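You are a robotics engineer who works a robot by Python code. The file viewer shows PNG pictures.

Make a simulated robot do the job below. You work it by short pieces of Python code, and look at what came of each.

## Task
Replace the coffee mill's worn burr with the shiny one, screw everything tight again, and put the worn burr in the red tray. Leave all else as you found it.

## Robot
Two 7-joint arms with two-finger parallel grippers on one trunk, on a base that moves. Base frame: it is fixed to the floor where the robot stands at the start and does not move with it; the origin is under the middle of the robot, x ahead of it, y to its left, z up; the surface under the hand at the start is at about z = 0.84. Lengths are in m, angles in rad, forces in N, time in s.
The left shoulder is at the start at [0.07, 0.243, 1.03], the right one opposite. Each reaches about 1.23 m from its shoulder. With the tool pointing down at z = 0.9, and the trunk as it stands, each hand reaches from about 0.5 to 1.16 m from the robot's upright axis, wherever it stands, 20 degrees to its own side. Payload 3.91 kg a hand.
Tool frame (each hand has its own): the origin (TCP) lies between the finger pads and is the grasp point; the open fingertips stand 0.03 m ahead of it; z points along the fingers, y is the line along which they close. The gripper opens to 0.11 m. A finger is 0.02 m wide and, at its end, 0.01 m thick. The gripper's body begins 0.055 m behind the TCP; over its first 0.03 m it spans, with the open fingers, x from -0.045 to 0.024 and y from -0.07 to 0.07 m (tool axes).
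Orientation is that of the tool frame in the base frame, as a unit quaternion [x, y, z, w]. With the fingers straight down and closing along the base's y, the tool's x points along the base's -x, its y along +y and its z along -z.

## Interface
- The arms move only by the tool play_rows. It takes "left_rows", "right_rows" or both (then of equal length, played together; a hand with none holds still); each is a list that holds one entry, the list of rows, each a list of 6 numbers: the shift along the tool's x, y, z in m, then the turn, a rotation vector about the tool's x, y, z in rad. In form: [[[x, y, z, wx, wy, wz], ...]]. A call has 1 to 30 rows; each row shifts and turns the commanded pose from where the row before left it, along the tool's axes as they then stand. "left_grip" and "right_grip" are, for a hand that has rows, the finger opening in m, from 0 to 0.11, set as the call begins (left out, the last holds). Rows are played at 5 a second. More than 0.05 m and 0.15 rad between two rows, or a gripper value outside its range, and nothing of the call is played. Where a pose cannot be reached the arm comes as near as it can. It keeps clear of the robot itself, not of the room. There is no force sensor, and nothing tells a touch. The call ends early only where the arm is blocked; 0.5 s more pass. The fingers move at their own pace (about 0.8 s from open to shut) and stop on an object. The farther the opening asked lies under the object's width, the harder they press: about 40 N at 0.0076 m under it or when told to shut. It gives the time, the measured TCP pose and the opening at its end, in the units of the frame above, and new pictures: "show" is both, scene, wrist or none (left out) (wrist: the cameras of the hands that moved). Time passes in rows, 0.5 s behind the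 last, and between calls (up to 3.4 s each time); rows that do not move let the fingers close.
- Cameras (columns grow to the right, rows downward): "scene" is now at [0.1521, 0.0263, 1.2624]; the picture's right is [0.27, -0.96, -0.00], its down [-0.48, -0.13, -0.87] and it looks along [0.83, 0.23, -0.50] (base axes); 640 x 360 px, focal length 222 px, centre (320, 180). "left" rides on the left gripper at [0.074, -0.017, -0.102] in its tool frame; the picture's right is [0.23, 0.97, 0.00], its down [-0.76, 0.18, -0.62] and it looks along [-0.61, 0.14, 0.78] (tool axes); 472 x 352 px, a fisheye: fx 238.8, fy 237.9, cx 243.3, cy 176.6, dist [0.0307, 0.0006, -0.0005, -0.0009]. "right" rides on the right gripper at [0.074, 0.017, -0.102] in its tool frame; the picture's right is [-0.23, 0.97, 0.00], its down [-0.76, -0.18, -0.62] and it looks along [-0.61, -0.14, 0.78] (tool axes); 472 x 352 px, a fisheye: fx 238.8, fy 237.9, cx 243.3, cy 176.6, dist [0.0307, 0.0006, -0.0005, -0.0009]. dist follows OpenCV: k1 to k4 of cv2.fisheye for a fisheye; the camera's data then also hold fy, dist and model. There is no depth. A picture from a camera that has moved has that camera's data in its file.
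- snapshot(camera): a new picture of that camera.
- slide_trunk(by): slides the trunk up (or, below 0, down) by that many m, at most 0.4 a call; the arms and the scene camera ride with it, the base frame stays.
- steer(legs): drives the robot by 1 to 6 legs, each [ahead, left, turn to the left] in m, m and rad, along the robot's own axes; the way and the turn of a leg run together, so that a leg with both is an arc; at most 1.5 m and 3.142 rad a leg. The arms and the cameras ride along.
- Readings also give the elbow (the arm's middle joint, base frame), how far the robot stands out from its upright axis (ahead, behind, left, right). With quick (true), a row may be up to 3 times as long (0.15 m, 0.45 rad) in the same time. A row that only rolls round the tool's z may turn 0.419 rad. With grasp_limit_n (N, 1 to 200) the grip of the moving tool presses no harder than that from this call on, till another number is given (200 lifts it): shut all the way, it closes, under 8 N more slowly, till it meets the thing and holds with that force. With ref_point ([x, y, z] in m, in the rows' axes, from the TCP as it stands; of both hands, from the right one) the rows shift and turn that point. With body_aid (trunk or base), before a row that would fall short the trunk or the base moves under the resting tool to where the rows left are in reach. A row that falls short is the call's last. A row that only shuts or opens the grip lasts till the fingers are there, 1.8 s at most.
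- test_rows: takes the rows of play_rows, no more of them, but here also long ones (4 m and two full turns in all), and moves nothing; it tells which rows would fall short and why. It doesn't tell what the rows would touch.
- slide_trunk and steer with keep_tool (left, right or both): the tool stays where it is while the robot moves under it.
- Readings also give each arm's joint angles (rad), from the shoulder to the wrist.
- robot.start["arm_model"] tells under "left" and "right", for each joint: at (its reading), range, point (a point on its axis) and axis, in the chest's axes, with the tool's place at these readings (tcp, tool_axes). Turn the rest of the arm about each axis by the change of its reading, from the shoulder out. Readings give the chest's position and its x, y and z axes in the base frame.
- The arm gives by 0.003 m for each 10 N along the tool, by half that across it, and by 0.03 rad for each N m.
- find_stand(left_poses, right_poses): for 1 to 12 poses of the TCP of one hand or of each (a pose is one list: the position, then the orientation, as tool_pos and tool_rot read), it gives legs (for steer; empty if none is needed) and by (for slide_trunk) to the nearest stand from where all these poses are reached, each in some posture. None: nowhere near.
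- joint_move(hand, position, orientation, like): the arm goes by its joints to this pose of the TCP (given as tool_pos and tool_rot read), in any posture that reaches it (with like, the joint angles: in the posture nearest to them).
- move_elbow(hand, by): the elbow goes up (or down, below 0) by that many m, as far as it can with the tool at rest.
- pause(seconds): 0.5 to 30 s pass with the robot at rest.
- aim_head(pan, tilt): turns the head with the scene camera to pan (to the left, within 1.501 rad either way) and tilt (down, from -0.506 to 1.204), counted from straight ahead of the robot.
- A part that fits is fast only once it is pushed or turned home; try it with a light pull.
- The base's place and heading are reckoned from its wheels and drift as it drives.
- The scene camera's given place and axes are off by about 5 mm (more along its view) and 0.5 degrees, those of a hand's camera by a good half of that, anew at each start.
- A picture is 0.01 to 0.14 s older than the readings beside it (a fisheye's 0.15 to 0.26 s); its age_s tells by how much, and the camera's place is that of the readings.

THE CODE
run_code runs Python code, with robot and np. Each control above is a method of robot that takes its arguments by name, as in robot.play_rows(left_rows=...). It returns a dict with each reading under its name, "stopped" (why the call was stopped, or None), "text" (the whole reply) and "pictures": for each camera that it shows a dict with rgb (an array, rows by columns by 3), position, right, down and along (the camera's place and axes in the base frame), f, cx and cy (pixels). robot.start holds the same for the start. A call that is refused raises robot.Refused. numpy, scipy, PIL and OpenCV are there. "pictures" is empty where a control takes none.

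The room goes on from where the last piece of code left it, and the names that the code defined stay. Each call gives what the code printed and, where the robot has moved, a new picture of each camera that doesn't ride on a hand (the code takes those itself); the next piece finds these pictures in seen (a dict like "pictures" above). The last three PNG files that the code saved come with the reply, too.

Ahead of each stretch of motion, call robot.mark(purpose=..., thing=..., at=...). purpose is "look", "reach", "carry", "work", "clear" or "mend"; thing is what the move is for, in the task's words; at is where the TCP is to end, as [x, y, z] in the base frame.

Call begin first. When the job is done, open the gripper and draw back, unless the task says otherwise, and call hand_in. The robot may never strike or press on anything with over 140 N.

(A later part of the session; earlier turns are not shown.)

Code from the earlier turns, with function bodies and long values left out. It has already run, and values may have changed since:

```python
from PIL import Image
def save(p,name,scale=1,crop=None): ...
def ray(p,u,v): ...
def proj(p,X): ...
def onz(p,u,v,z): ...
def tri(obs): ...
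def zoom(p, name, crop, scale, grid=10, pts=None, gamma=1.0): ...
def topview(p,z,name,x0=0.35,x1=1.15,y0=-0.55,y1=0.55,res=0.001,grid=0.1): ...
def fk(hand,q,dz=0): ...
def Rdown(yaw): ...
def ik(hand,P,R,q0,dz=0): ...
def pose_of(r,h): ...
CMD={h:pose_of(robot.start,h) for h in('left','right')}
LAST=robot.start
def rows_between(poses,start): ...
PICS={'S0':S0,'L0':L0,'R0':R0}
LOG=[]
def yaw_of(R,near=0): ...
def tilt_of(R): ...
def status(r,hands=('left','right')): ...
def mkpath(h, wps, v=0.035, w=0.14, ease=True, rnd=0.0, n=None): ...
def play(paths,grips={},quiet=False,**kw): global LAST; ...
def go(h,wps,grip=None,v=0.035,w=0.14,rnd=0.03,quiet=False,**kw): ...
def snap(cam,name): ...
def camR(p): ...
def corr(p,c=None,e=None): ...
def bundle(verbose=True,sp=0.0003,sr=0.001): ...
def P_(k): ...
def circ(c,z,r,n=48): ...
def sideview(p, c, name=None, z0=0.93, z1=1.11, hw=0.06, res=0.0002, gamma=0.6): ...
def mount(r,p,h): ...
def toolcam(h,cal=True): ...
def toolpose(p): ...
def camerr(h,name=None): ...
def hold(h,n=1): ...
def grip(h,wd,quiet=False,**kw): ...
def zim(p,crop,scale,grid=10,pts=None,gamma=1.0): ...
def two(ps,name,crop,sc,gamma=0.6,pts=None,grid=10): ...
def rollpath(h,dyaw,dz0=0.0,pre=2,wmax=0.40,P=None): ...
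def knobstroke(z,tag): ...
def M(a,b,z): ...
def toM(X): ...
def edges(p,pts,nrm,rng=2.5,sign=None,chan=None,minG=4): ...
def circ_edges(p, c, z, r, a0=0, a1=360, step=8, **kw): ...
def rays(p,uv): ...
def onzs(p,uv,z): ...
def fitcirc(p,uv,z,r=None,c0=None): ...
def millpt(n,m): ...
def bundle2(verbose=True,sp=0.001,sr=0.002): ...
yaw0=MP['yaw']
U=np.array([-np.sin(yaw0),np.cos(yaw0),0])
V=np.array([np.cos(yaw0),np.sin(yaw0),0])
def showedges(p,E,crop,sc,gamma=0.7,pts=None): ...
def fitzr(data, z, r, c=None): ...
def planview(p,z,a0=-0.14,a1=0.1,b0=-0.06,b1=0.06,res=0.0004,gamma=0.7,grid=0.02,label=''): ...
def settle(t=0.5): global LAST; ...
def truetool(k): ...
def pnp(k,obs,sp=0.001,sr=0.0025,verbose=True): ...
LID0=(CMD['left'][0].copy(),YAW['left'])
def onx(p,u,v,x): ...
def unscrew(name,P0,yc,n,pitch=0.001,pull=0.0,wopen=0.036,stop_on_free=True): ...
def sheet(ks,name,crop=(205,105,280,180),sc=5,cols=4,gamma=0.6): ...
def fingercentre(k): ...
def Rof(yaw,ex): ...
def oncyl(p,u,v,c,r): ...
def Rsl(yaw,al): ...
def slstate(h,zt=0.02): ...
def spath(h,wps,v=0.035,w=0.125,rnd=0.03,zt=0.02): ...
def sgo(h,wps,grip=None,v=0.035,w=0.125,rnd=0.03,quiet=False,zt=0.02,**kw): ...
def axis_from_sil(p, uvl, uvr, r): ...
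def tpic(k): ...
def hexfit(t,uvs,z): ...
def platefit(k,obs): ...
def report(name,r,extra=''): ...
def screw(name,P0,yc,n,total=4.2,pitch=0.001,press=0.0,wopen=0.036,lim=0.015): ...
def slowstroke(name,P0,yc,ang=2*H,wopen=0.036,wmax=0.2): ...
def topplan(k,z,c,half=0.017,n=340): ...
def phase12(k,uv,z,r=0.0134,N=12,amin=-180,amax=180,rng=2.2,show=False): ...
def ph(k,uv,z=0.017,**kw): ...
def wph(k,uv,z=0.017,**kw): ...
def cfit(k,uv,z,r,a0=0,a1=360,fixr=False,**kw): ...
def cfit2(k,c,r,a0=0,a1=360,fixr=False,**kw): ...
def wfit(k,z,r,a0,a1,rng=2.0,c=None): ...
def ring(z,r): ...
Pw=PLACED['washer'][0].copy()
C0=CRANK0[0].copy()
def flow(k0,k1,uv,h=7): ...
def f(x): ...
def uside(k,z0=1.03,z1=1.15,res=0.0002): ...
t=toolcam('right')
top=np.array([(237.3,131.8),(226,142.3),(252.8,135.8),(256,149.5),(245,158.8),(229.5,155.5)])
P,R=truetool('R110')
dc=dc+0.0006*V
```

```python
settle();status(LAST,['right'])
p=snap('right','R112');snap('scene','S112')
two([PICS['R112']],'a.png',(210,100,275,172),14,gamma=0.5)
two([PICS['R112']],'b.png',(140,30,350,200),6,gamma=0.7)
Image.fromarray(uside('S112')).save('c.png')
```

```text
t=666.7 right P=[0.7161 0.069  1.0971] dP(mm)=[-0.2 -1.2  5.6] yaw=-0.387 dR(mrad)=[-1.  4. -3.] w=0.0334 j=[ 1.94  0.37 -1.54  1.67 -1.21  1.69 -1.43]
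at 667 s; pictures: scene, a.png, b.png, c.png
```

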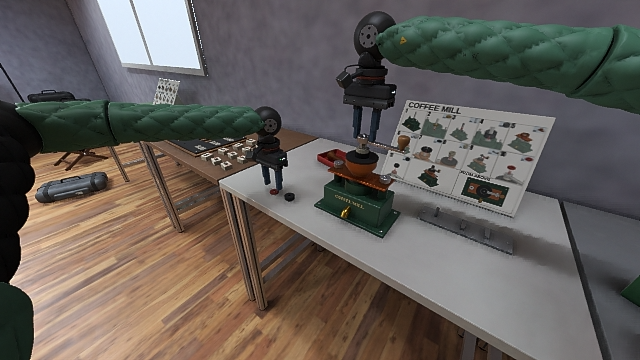

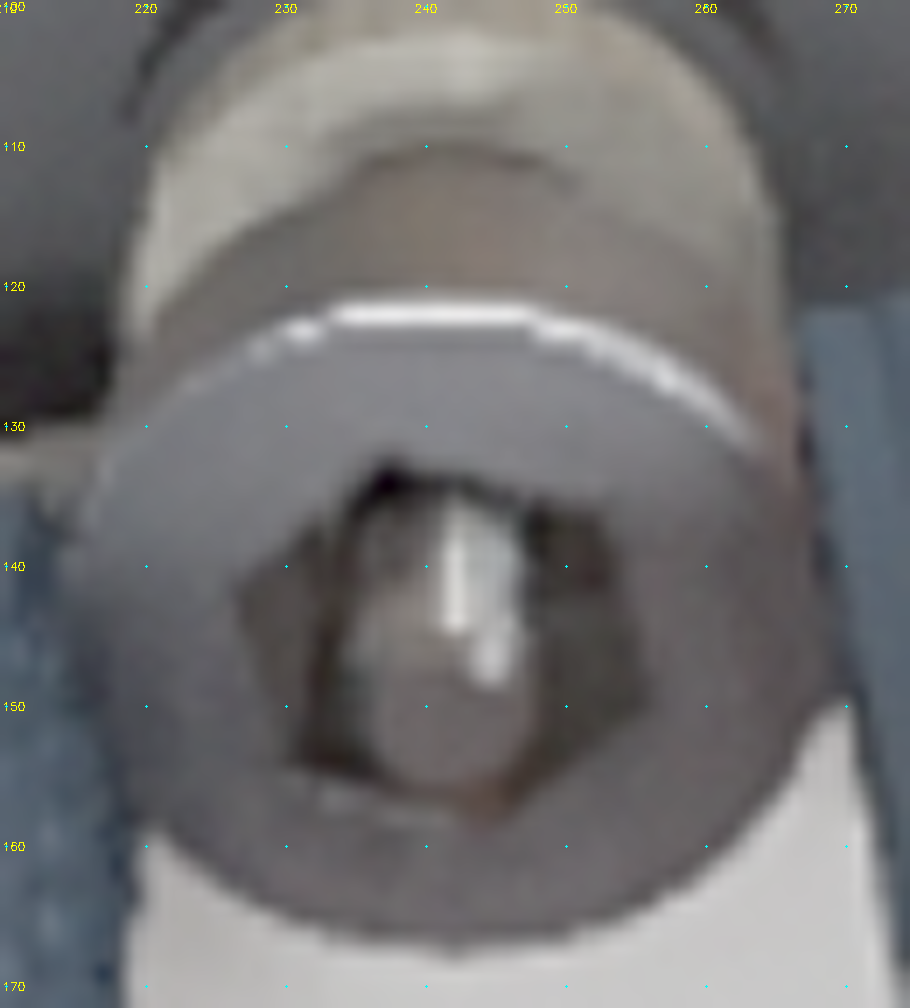

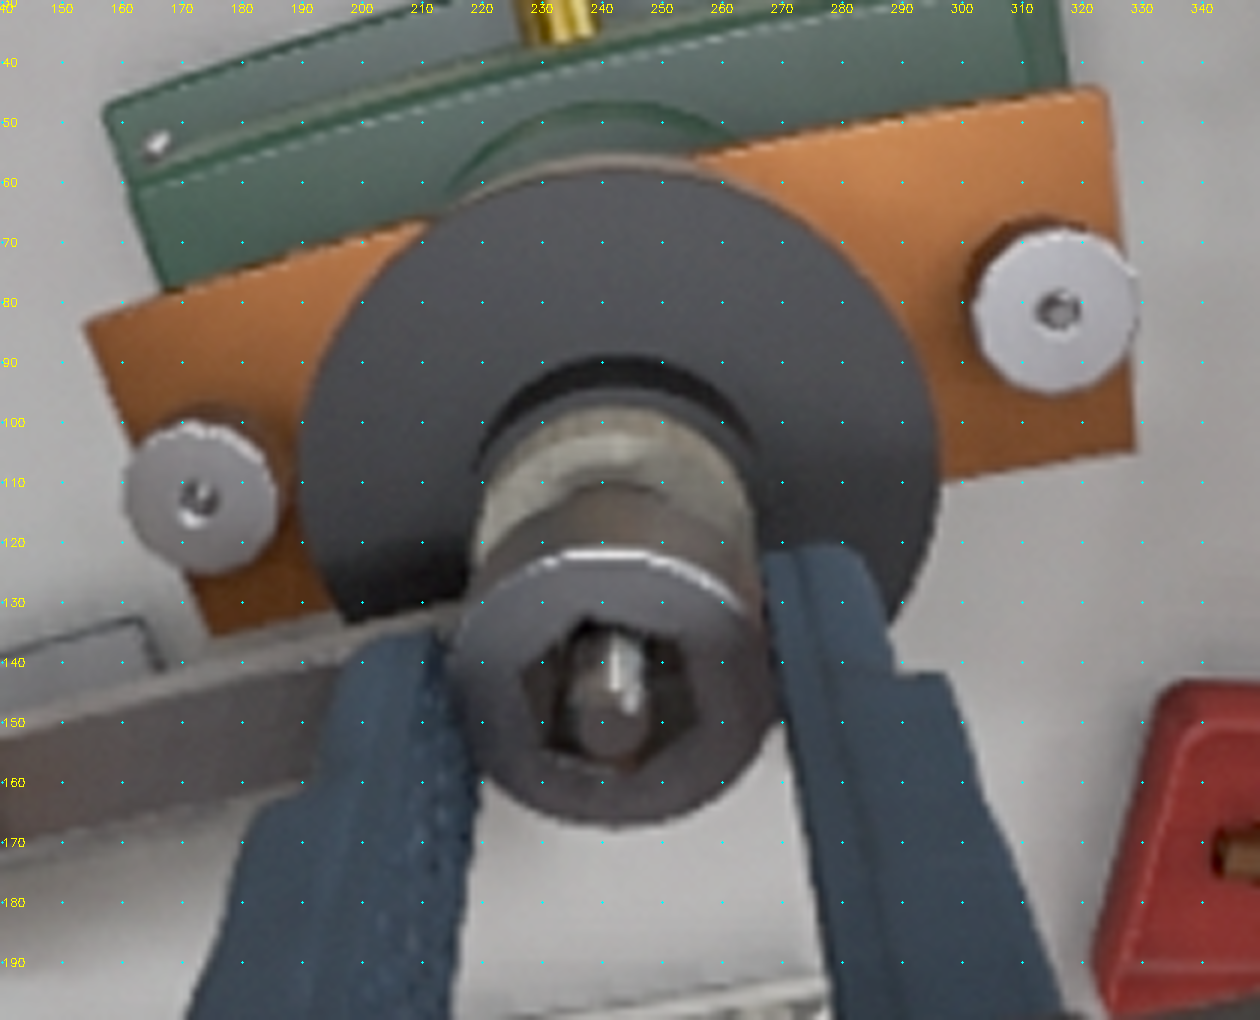

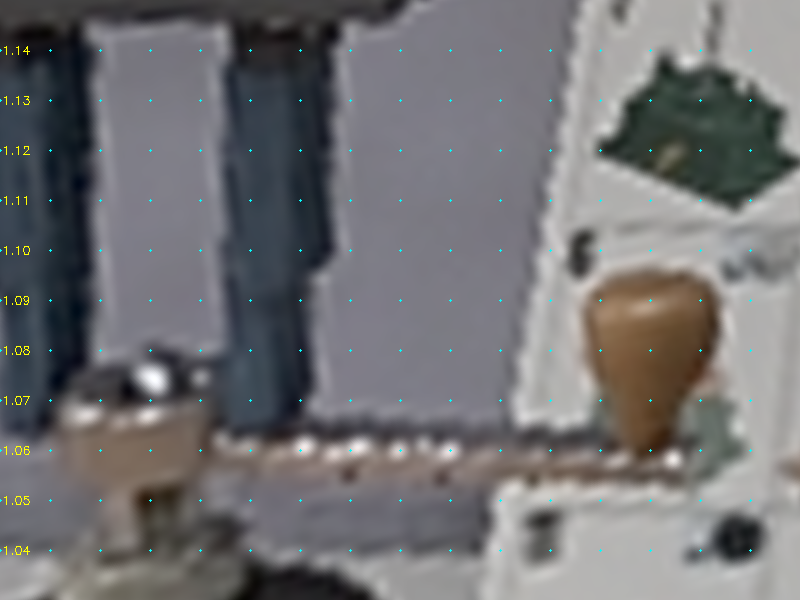

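```python
pnp('R112',{'nutR':(172.6,112.7),'nutL':(316,81.2),'pFR':(153.4,83.5),'pFL':(324,44),'pBL':(329.3,105),'pBR':(174.5,136),'sFR':(165.8,53.7)})
for k in ('R110','R112'):
    P,R=truetool(k)
    print(k,'bottom',np.round(toM(P+R@np.array([0.00035,-0.0012,0.0375]))*1e3,1),'top',np.round(toM(P+R@np.array([0.00129,-0.00184,0.0225]))*1e3,1))
print('tip',np.round(toM(onz(P_('R112'),241.3,151.6,1.0788))*1e3,1))
print(wfit('R112',1.016,0.044,-110,110),wfit('R112',1.040,0.0173,-70,70))
two([PICS['R109']],'a.png',(220,85,270,125),20,gamma=0.7)
two([PICS['R28'],PICS['R107']],'b.png',(212,105,272,172),13,gamma=0.8)
```

```text
R112 res [0.5 0.9 0.5 0.5 1.1 0.5 0.4] err [-0.7 -2.1  1.1  2.3 -0.7 -0.3]
  tool [0.7154 0.0688 1.0951] mill [   1.5    1.8 1095.1] minus cmd [-0.8 -1.4  3.6] zaxis(a,b) [-2.5 -1.7] yaw -0.3847
R110 bottom [   0.2    0.7 1064. ] top [  -0.4   -0.2 1079. ]
R112 bottom [   0.2    1.4 1057.6] top [  -0.4    0.5 1072.6]
tip [  -0.3    0.9 1078.8]
(array([   0.19,    0.88, 1016.  ]), np.float64(44.34), np.float64(0.36), 54) (array([  -0.08,    2.01, 1040.  ]), np.float64(18.35), np.float64(0.51), 29)
at 667 s; pictures: a.png, b.png
```

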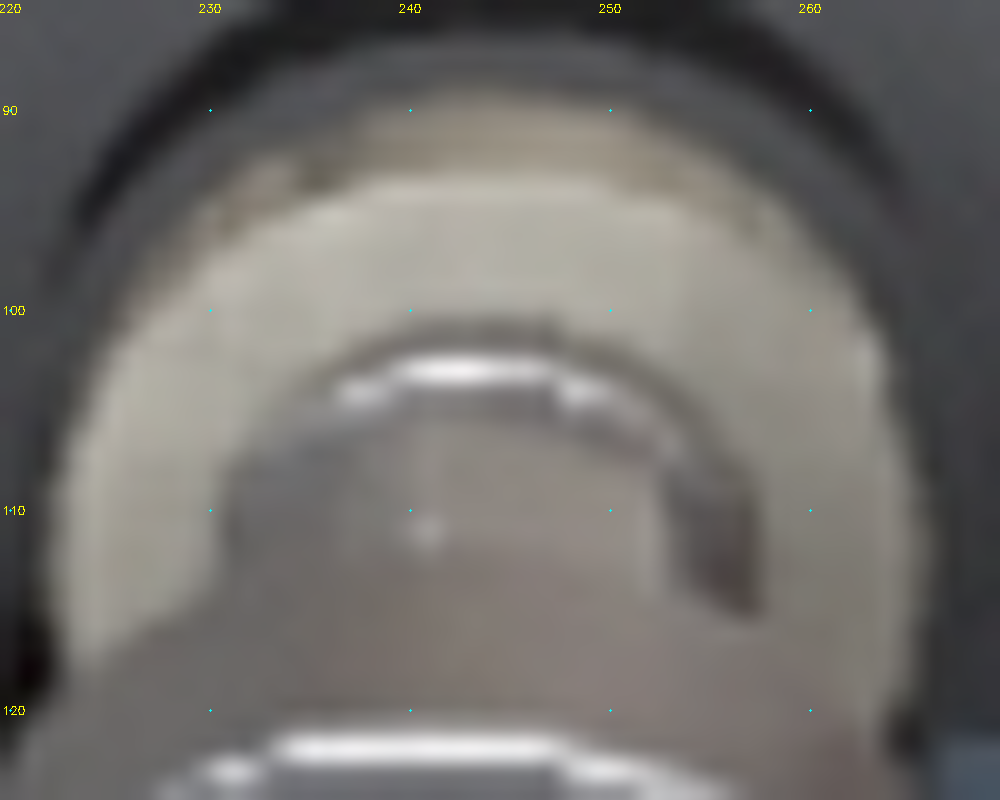

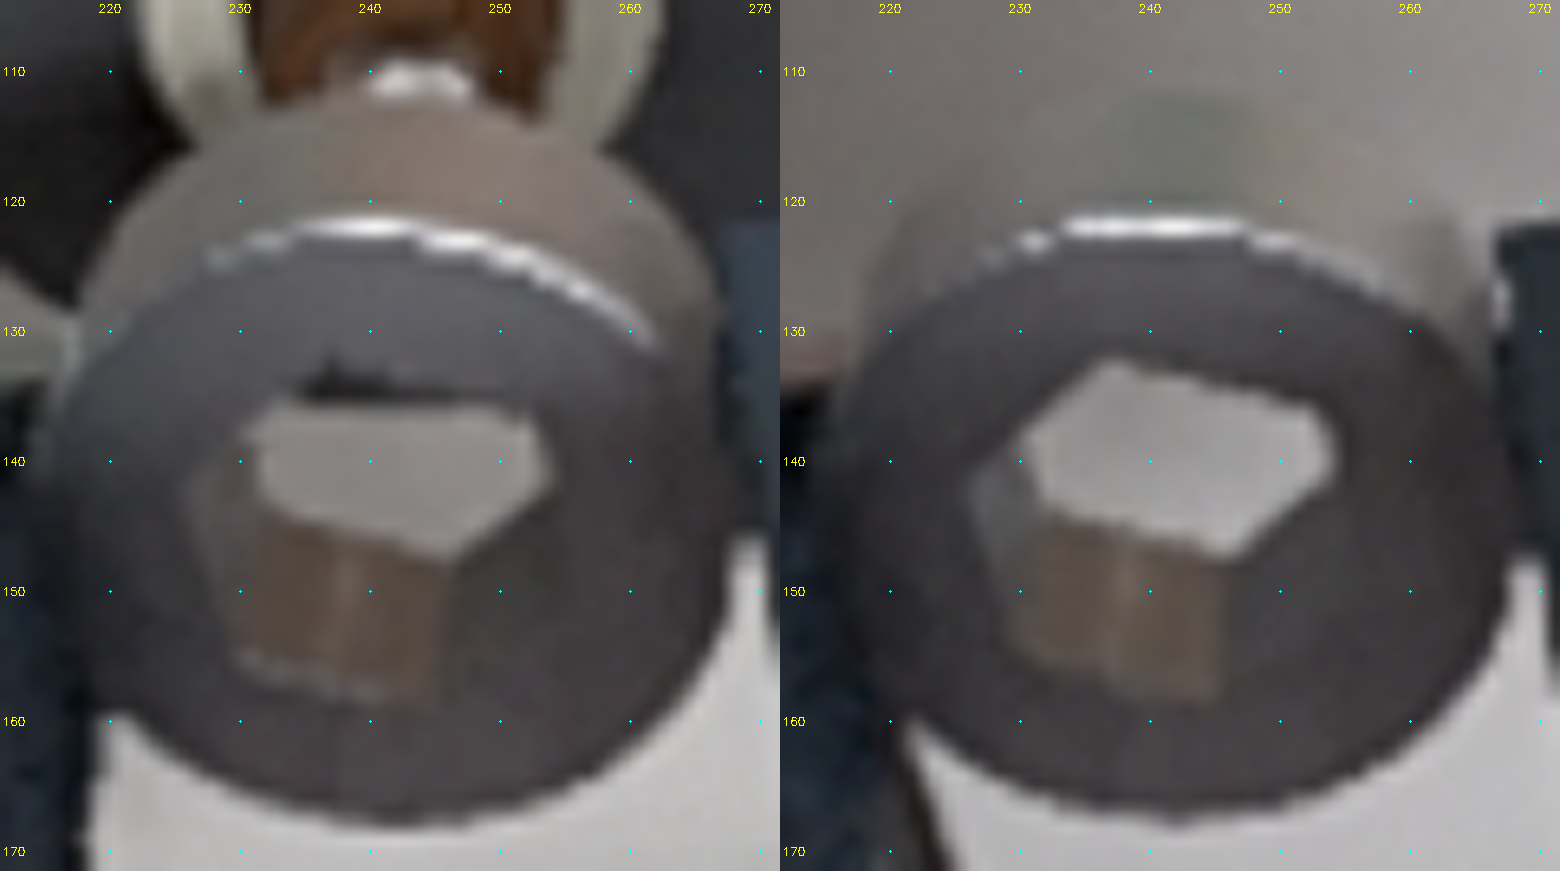

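```python
dc2=dc-0.0013*U-0.0011*V
r=go('right',[(np.r_[C0[:2],1.0935]+dc,yaw0),(np.r_[C0[:2],1.0935]+dc2,yaw0),(np.r_[C0[:2],1.0915]+dc2,yaw0)],v=0.001,rnd=0)
settle();status(LAST,['right'])
p=snap('right','R113')
two([PICS['R112'],PICS['R113']],'a.png',(200,95,285,180),9,gamma=0.5)
```

```text
t=669.4 right P=[0.7152 0.0685 1.0935] dP(mm)=[ 0.4 -0.9  2. ] yaw=-0.387 dR(mrad)=[-0. -2. -3.] w=0.0334 j=[ 1.95  0.38 -1.56  1.68 -1.21  1.68 -1.43]
t=669.9 right P=[0.7151 0.0685 1.0935] dP(mm)=[ 0.3 -0.9  2. ] yaw=-0.387 dR(mrad)=[-0. -2. -3.] w=0.0334 j=[ 1.95  0.38 -1.56  1.68 -1.21  1.68 -1.43]
at 670 s; pictures: scene, a.png
```

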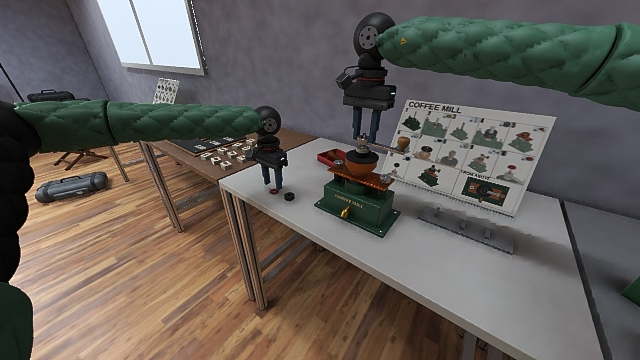

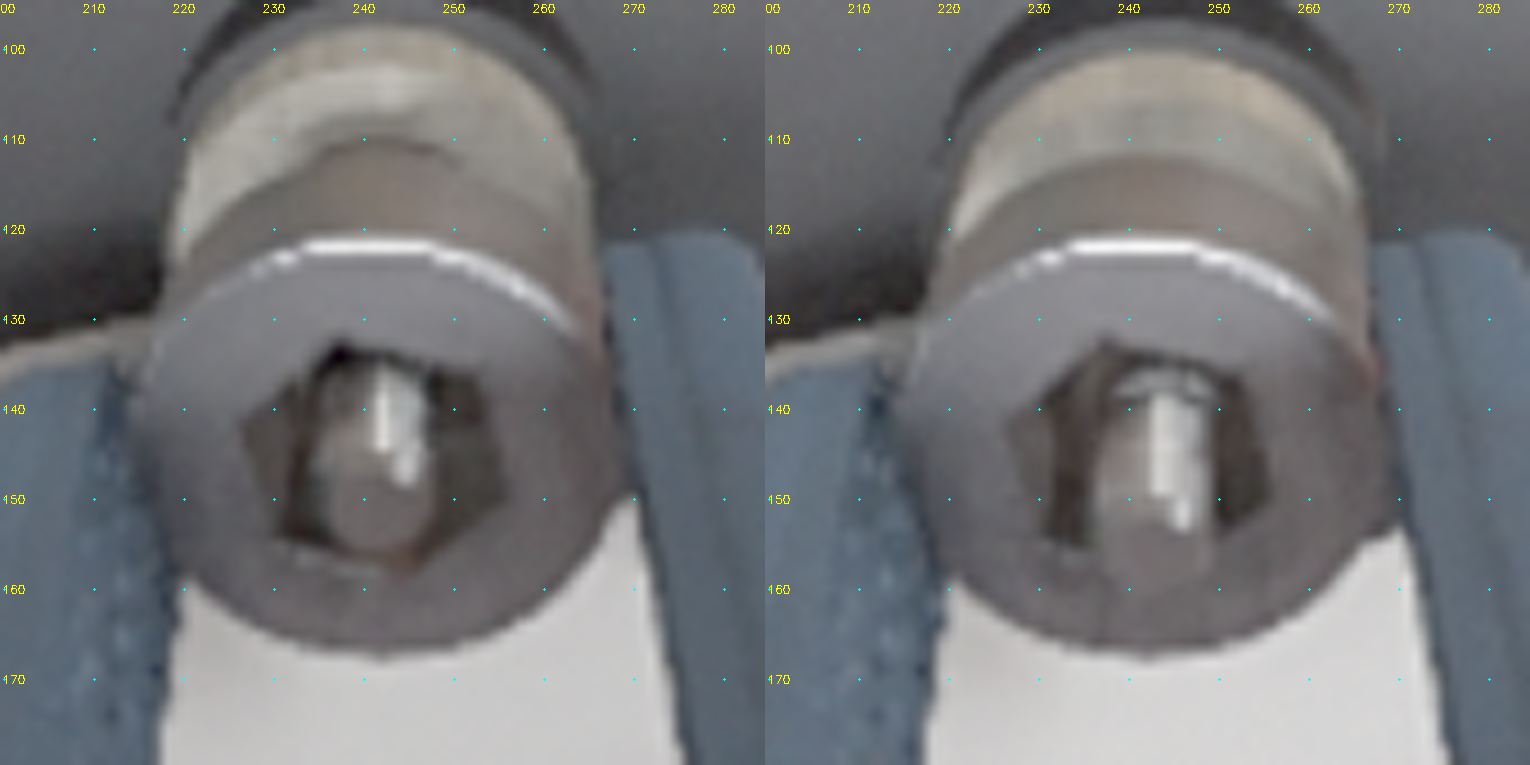

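```python
dc3=dc2+0.0004*U+0.0003*V
r=go('right',[(np.r_[C0[:2],1.078]+dc3,yaw0)],v=0.004,rnd=0)
settle();status(LAST,['right'])
p=snap('right','R114');snap('scene','S114')
two([PICS['R27'],PICS['R114']],'a.png',(200,95,285,180),9,gamma=0.5)
two([PICS['R27'],PICS['R114']],'b.png',(140,30,350,200),4,gamma=0.7)
Image.fromarray(np.hstack([uside('S27',1.0,1.12),uside('S114',1.0,1.12)])).save('c.png')
```

```text
t=671.0 right P=[0.7145 0.0687 1.0836] dP(mm)=[-0.7 -1.   5.6] yaw=-0.387 dR(mrad)=[-1. -4. -3.] w=0.0334 j=[ 1.94  0.38 -1.56  1.69 -1.22  1.67 -1.42]
t=671.6 right P=[0.7145 0.0686 1.0836] dP(mm)=[-0.7 -1.1  5.6] yaw=-0.382 dR(mrad)=[-0. -2.  2.] w=0.0334 j=[ 1.94  0.38 -1.56  1.69 -1.22  1.67 -1.43]
at 672 s; pictures: scene, a.png, b.png, c.png
```

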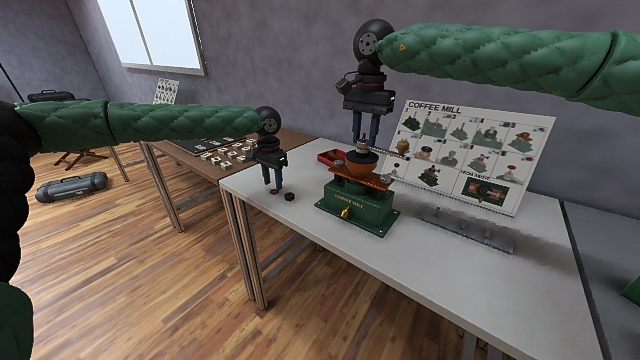

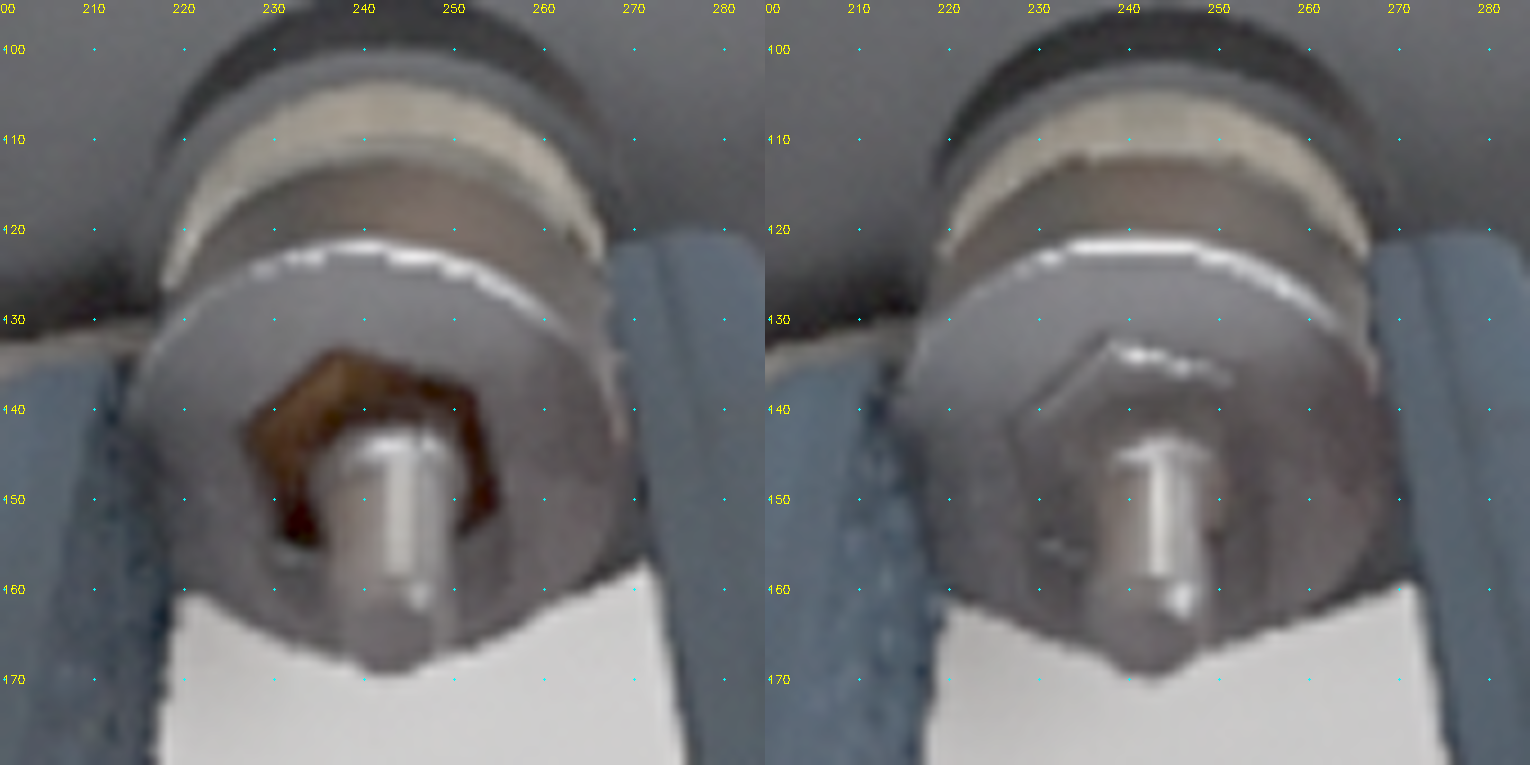

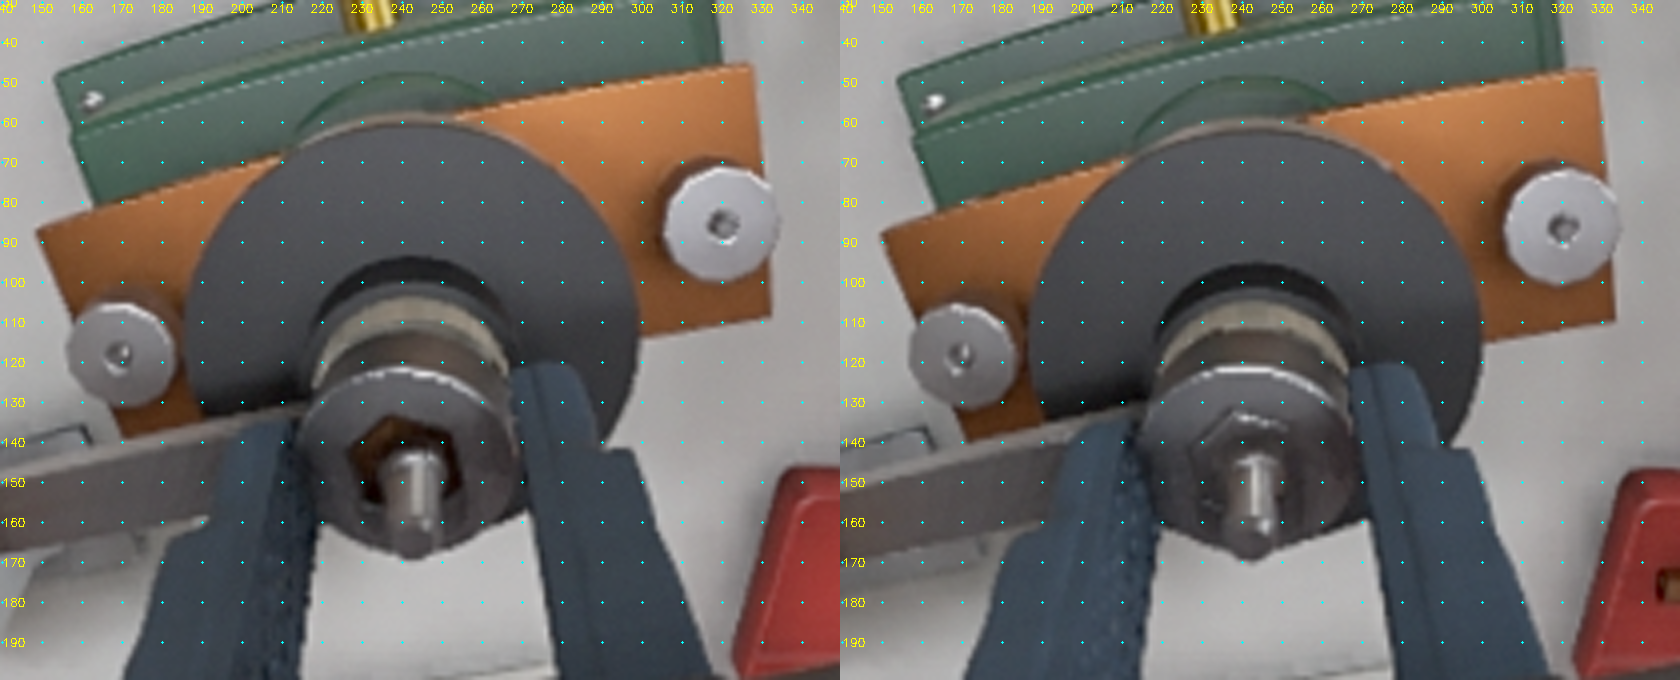

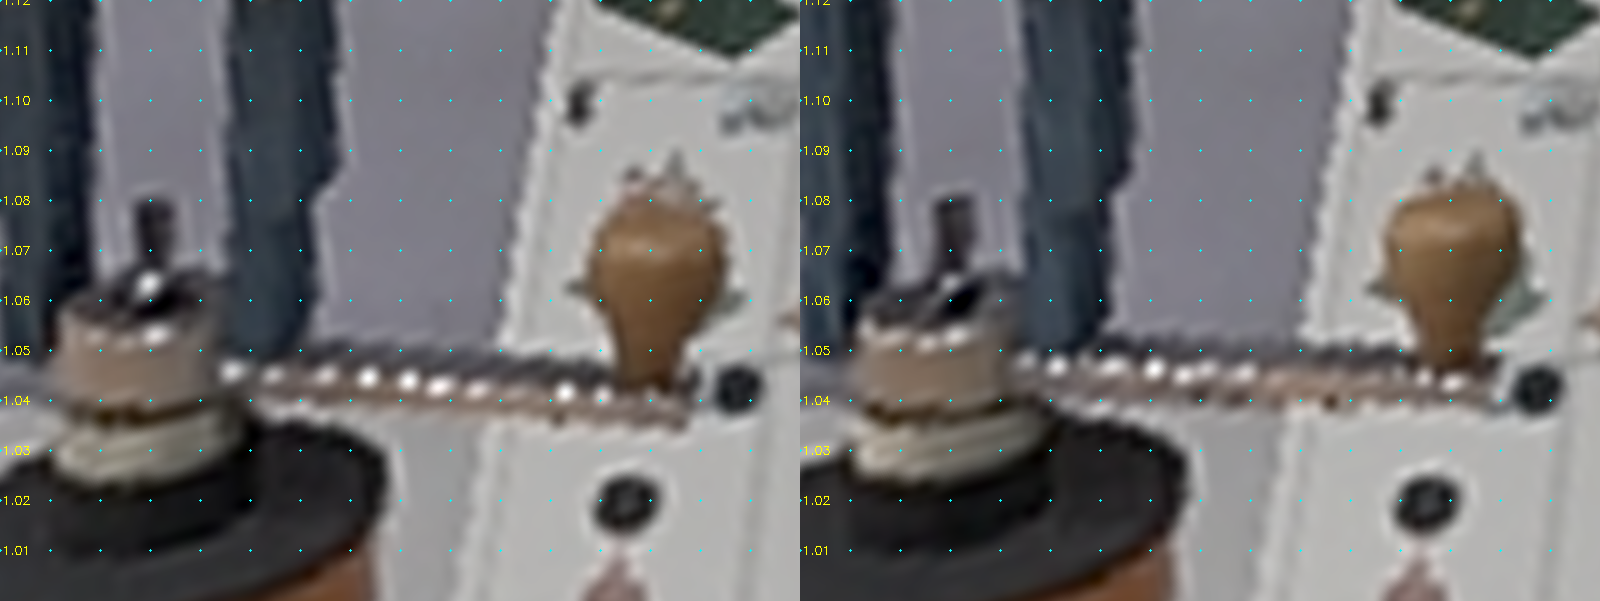

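```python
P0=CMD['right'][0].copy()
PK=M(-0.42,-0.08,1.12)
robot.mark(purpose='clear',thing='crank',at=[float(x) for x in PK])
r=play({'right':hold('right',2)+mkpath('right',[(np.r_[P0[:2],1.155],yaw0),(np.r_[P0[:2],1.155]-0.15*U-0.02*V,yaw0),(PK,yaw0)],v=0.032,rnd=0.025)},{'right':0.056})
snap('scene','S115')
Image.fromarray(np.hstack([uside('S26',1.0,1.12),uside('S115',1.0,1.12)])).save('a.png')
p=snap('left','L115')
for z in (0.050,0.052,0.054):print(cfit('L115',(243,125),z,0.016,0,360),cfit('L115',(243,126),z,0.005,0,360,rng=1.5))
for z in (0.025,0.027,0.029):print('L23',cfit('L23',(242,139),z,0.016,130,230),cfit('L23',(242,141),z,0.005,0,360,rng=1.5))
two([PICS['L24'],PICS['L25'],PICS['L115']],'b.png',(190,90,300,180),5)
print(truetool('L115')[0],CMD['left'][0])
```

```text
t=677.1 right P=[ 0.4797 -0.2929  1.1214] dP(mm)=[-2.  -1.5  1.4] yaw=-0.384 dR(mrad)=[ 4. -1. -0.] w=0.0565 j=[ 2.07  1.17 -1.43  2.3  -1.02  1.86 -1.53]
(array([ 0.14, -0.31, 50.  ]), np.float64(16.07), np.float64(0.32), 72) (array([-0.68, -0.01, 50.  ]), np.float64(5.15), np.float64(0.09), 72)
(array([-0.81, -0.1 , 52.  ]), np.float64(16.3), np.float64(0.32), 72) (array([-1.65,  0.21, 52.  ]), np.float64(5.21), np.float64(0.09), 72)
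(array([-1.76,  0.13, 54.  ]), np.float64(16.51), np.float64(0.33), 72) (array([-2.61,  0.43, 54.  ]), np.float64(5.28), np.float64(0.09), 72)
L23 (array([-0.05, -0.85, 25.  ]), np.float64(14.77), np.float64(0.1), 20) (array([ 1.32, -1.25, 25.  ]), np.float64(4.74), np.float64(0.24), 71)
L23 (array([-1.25, -0.58, 27.  ]), np.float64(14.96), np.float64(0.11), 20) (array([ 0.19, -1.  , 27.  ]), np.float64(4.81), np.float64(0.26), 72)
L23 (array([-2.4 , -0.31, 29.  ]), np.float64(15.17), np.float64(0.11), 20) (array([-0.94, -0.76, 29.  ]), np.float64(4.89), np.float64(0.25), 72)
[0.7374 0.3543 0.892 ] [0.737  0.3569 0.895 ]
at 677 s; pictures: scene, a.png, b.png
```

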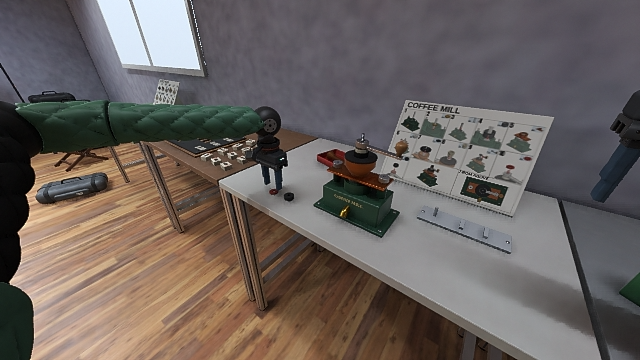

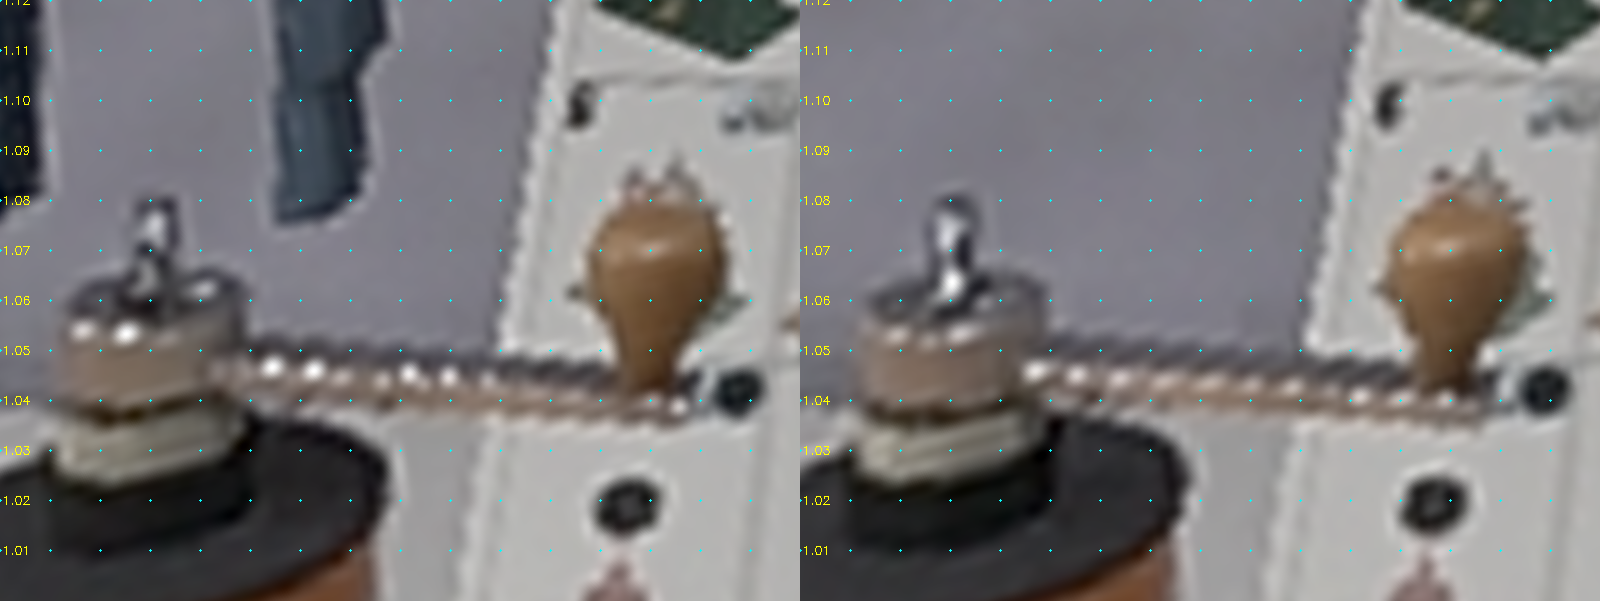

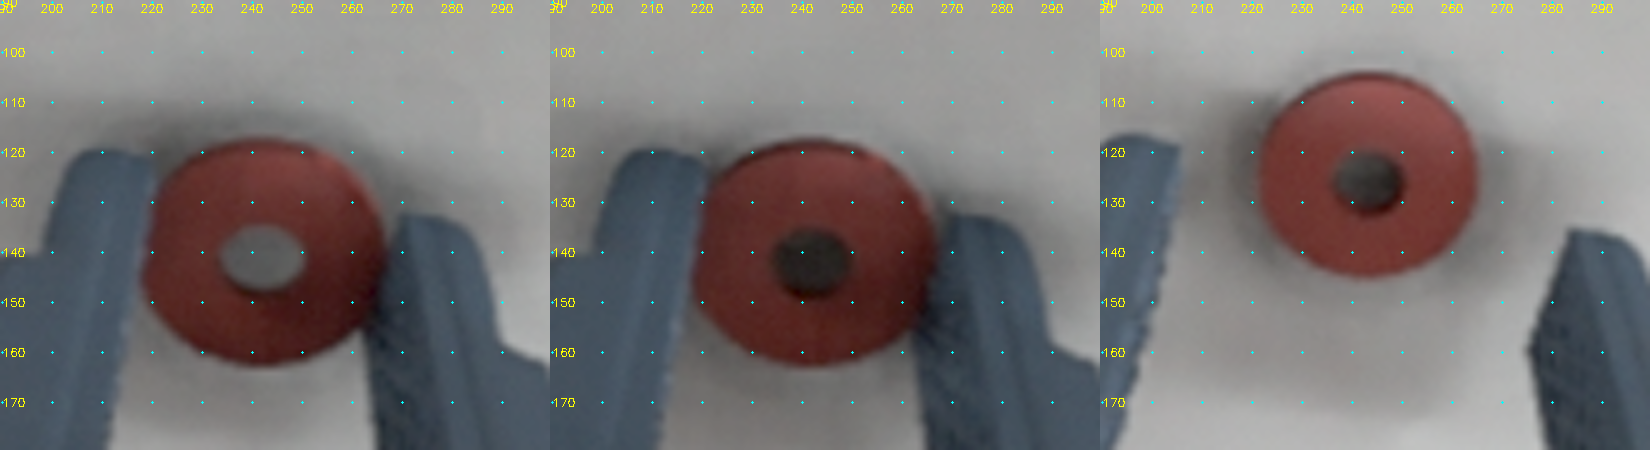

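```python
for k in ('L22','L23','L24','L25','L115'):print(k,truetool(k)[0],PICS[k].get('width'))
for r in LOG:
    if 'left_tool_pos' in r or True:
        try:P,R=pose_of(r,'left')
        except Exception as e:continue
        if np.linalg.norm(P[:2]-Pw[:2])<0.01 and P[2]<0.9:print(r['clock'],P,r['left_width'])
for k in ('L24','L25'):
    for z in (0.026,0.028):print(k,cfit(k,(242,139),z,0.016,130,230),cfit(k,(242,141),z,0.005,0,360,rng=1.5))
```

```text
L22 [0.7125 0.0698 1.0908] 0.0303
L23 [0.7128 0.0681 1.119 ] 0.03
L24 [0.738  0.3555 0.8815] 0.03
L25 [0.7371 0.3556 0.8701] 0.03
L115 [0.7374 0.3543 0.892 ] 0.048
80.2 [0.7396 0.3552 0.8814] 0.03
83.1 [0.7395 0.3551 0.8708] 0.03
84.8 [0.7399 0.3547 0.8708] 0.0499
657.3 [0.739  0.355  0.8944] 0.048
662.6 [0.7391 0.3556 0.8925] 0.048
664.6 [0.7391 0.3558 0.8925] 0.048
666.2 [0.7388 0.3558 0.8927] 0.048
669.4 [0.7393 0.3557 0.8924] 0.048
671.0 [0.7388 0.3558 0.8927] 0.048
677.1 [0.7391 0.3541 0.894 ] 0.048
L24 (array([-0.49, -0.73, 26.  ]), np.float64(15.18), np.float64(0.1), 20) (array([ 0.96, -1.07, 26.  ]), np.float64(4.76), np.float64(0.21), 72)
L24 (array([-1.62, -0.51, 28.  ]), np.float64(15.43), np.float64(0.1), 20) (array([-0.17, -0.83, 28.  ]), np.float64(4.84), np.float64(0.22), 72)
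L25 (array([-0.28, -0.73, 26.  ]), np.float64(15.45), np.float64(0.09), 20) (array([-0.1 , -0.98, 26.  ]), np.float64(5.09), np.float64(0.22), 72)
L25 (array([-1.48, -0.48, 28.  ]), np.float64(15.64), np.float64(0.1), 20) (array([-1.23, -0.73, 28.  ]), np.float64(5.17), np.float64(0.22), 72)
at 677 s; pictures: none, as the robot has not moved
```

```python
Pg=np.r_[Pw[:2],0.8693]+0.0004*U
robot.mark(purpose='reach',thing='red washer',at=[float(x) for x in Pg])
r=go('left',[(Pg+[0,0,0.005],yaw0),(Pg,yaw0)],grip=0.040,v=0.007,rnd=0)
p=snap('left','L116a')
r=grip('left',0.0,grasp_limit_n=12)
p=snap('left','L116')
two([PICS['L25'],PICS['L116a'],PICS['L116']],'a.png',(195,100,290,180),6)
print(truetool('L116')[0])
```

```text
t=678.8 left P=[0.738  0.3538 0.87  ] dP(mm)=[ 0.9 -3.5  0.7] yaw=-0.389 dR(mrad)=[ 2. -0. -5.] w=0.0400 j=[ 1.96  1.02 -2.    1.88  1.73 -1.42  0.42]
t=680.0 left P=[0.7393 0.3543 0.8684] dP(mm)=[ 2.2 -3.  -0.9] yaw=-0.389 dR(mrad)=[ 0.  2. -5.] w=0.0299 j=[ 1.96  1.02 -2.    1.88  1.73 -1.42  0.42]
[0.7391 0.3542 0.8695]
at 680 s; pictures: scene, a.png
```

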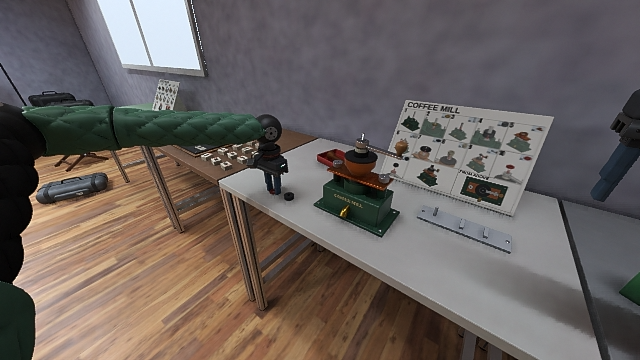

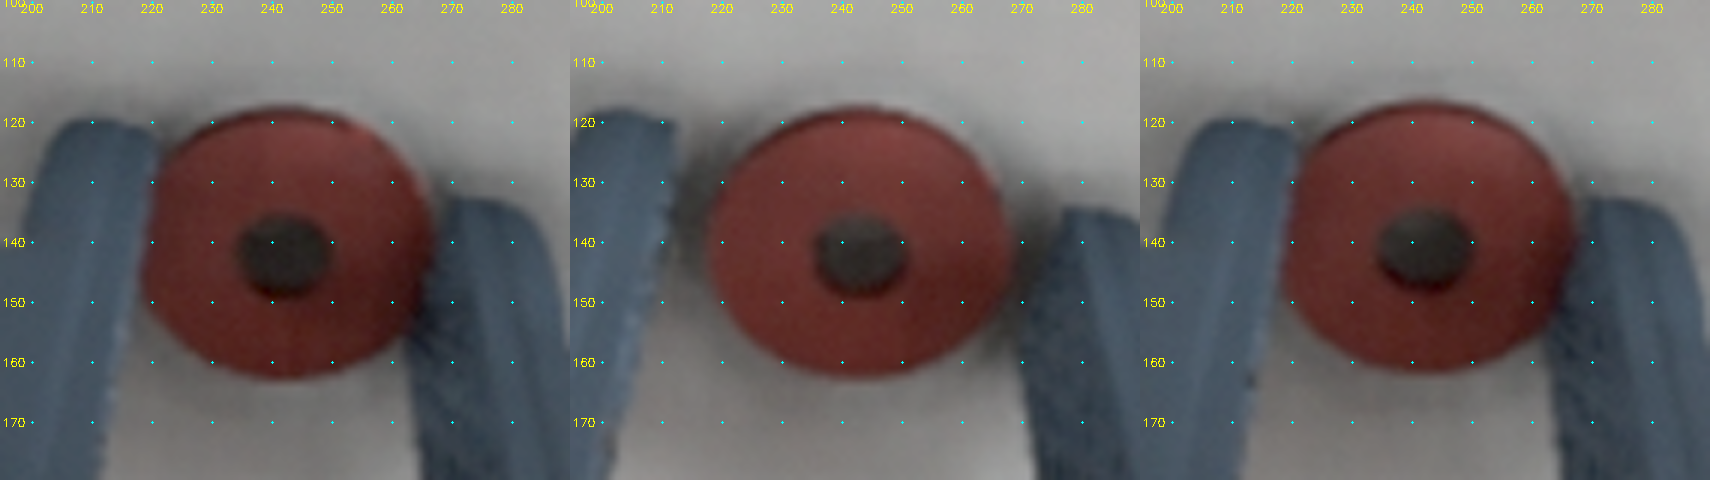

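```python
Wx=(LID0[0]+0.0008*U)[:2]
robot.mark(purpose='carry',thing='red washer',at=[float(Wx[0]),float(Wx[1]),1.09])
P0=CMD['left'][0].copy()
wps=[(P0+[0,0,0.07],yaw0),(np.r_[Wx,1.135]+0.10*U,yaw0),(np.r_[Wx,1.135],yaw0),(np.r_[Wx,1.116],yaw0)]
path=mkpath('left',wps,v=0.026,w=0.14,rnd=0.025)
for x in path[-9:]:print(np.round(toM(x[0])*1e3))
r=play({'left':path})
settle();status(LAST,['left'])
p=snap('left','L117');snap('scene','S117')
two([PICS['L117']],'a.png',(140,30,350,200),6,gamma=0.7)
two([PICS['L23'],PICS['L117']],'b.png',(205,95,285,175),10,gamma=0.6)
Image.fromarray(uside('S117',1.02,1.14)).save('c.png')
```

```text
[ 152.  -24. 1080.]
[ 136.  -16. 1098.]
[ 120.   -8. 1116.]
[ 100.   -2. 1131.]
[  75.   -0. 1135.]
[  49.   -0. 1135.]
[  23.   -0. 1135.]
[   4.   -0. 1128.]
[   3.   -0. 1116.]
t=684.3 left P=[0.715  0.0684 1.1137] dP(mm)=[ 0.8 -2.8 -2.3] yaw=-0.389 dR(mrad)=[ 3.  4. -5.] w=0.0299 j=[ 2.15  0.58 -1.79  1.78  2.06 -1.59  0.76]
t=684.8 left P=[0.7166 0.067  1.1145] dP(mm)=[ 2.4 -4.2 -1.5] yaw=-0.389 dR(mrad)=[ 3.  4. -5.] w=0.0299 j=[ 2.15  0.58 -1.79  1.78  2.06 -1.59  0.75]
at 685 s; pictures: scene, a.png, b.png, c.png
```

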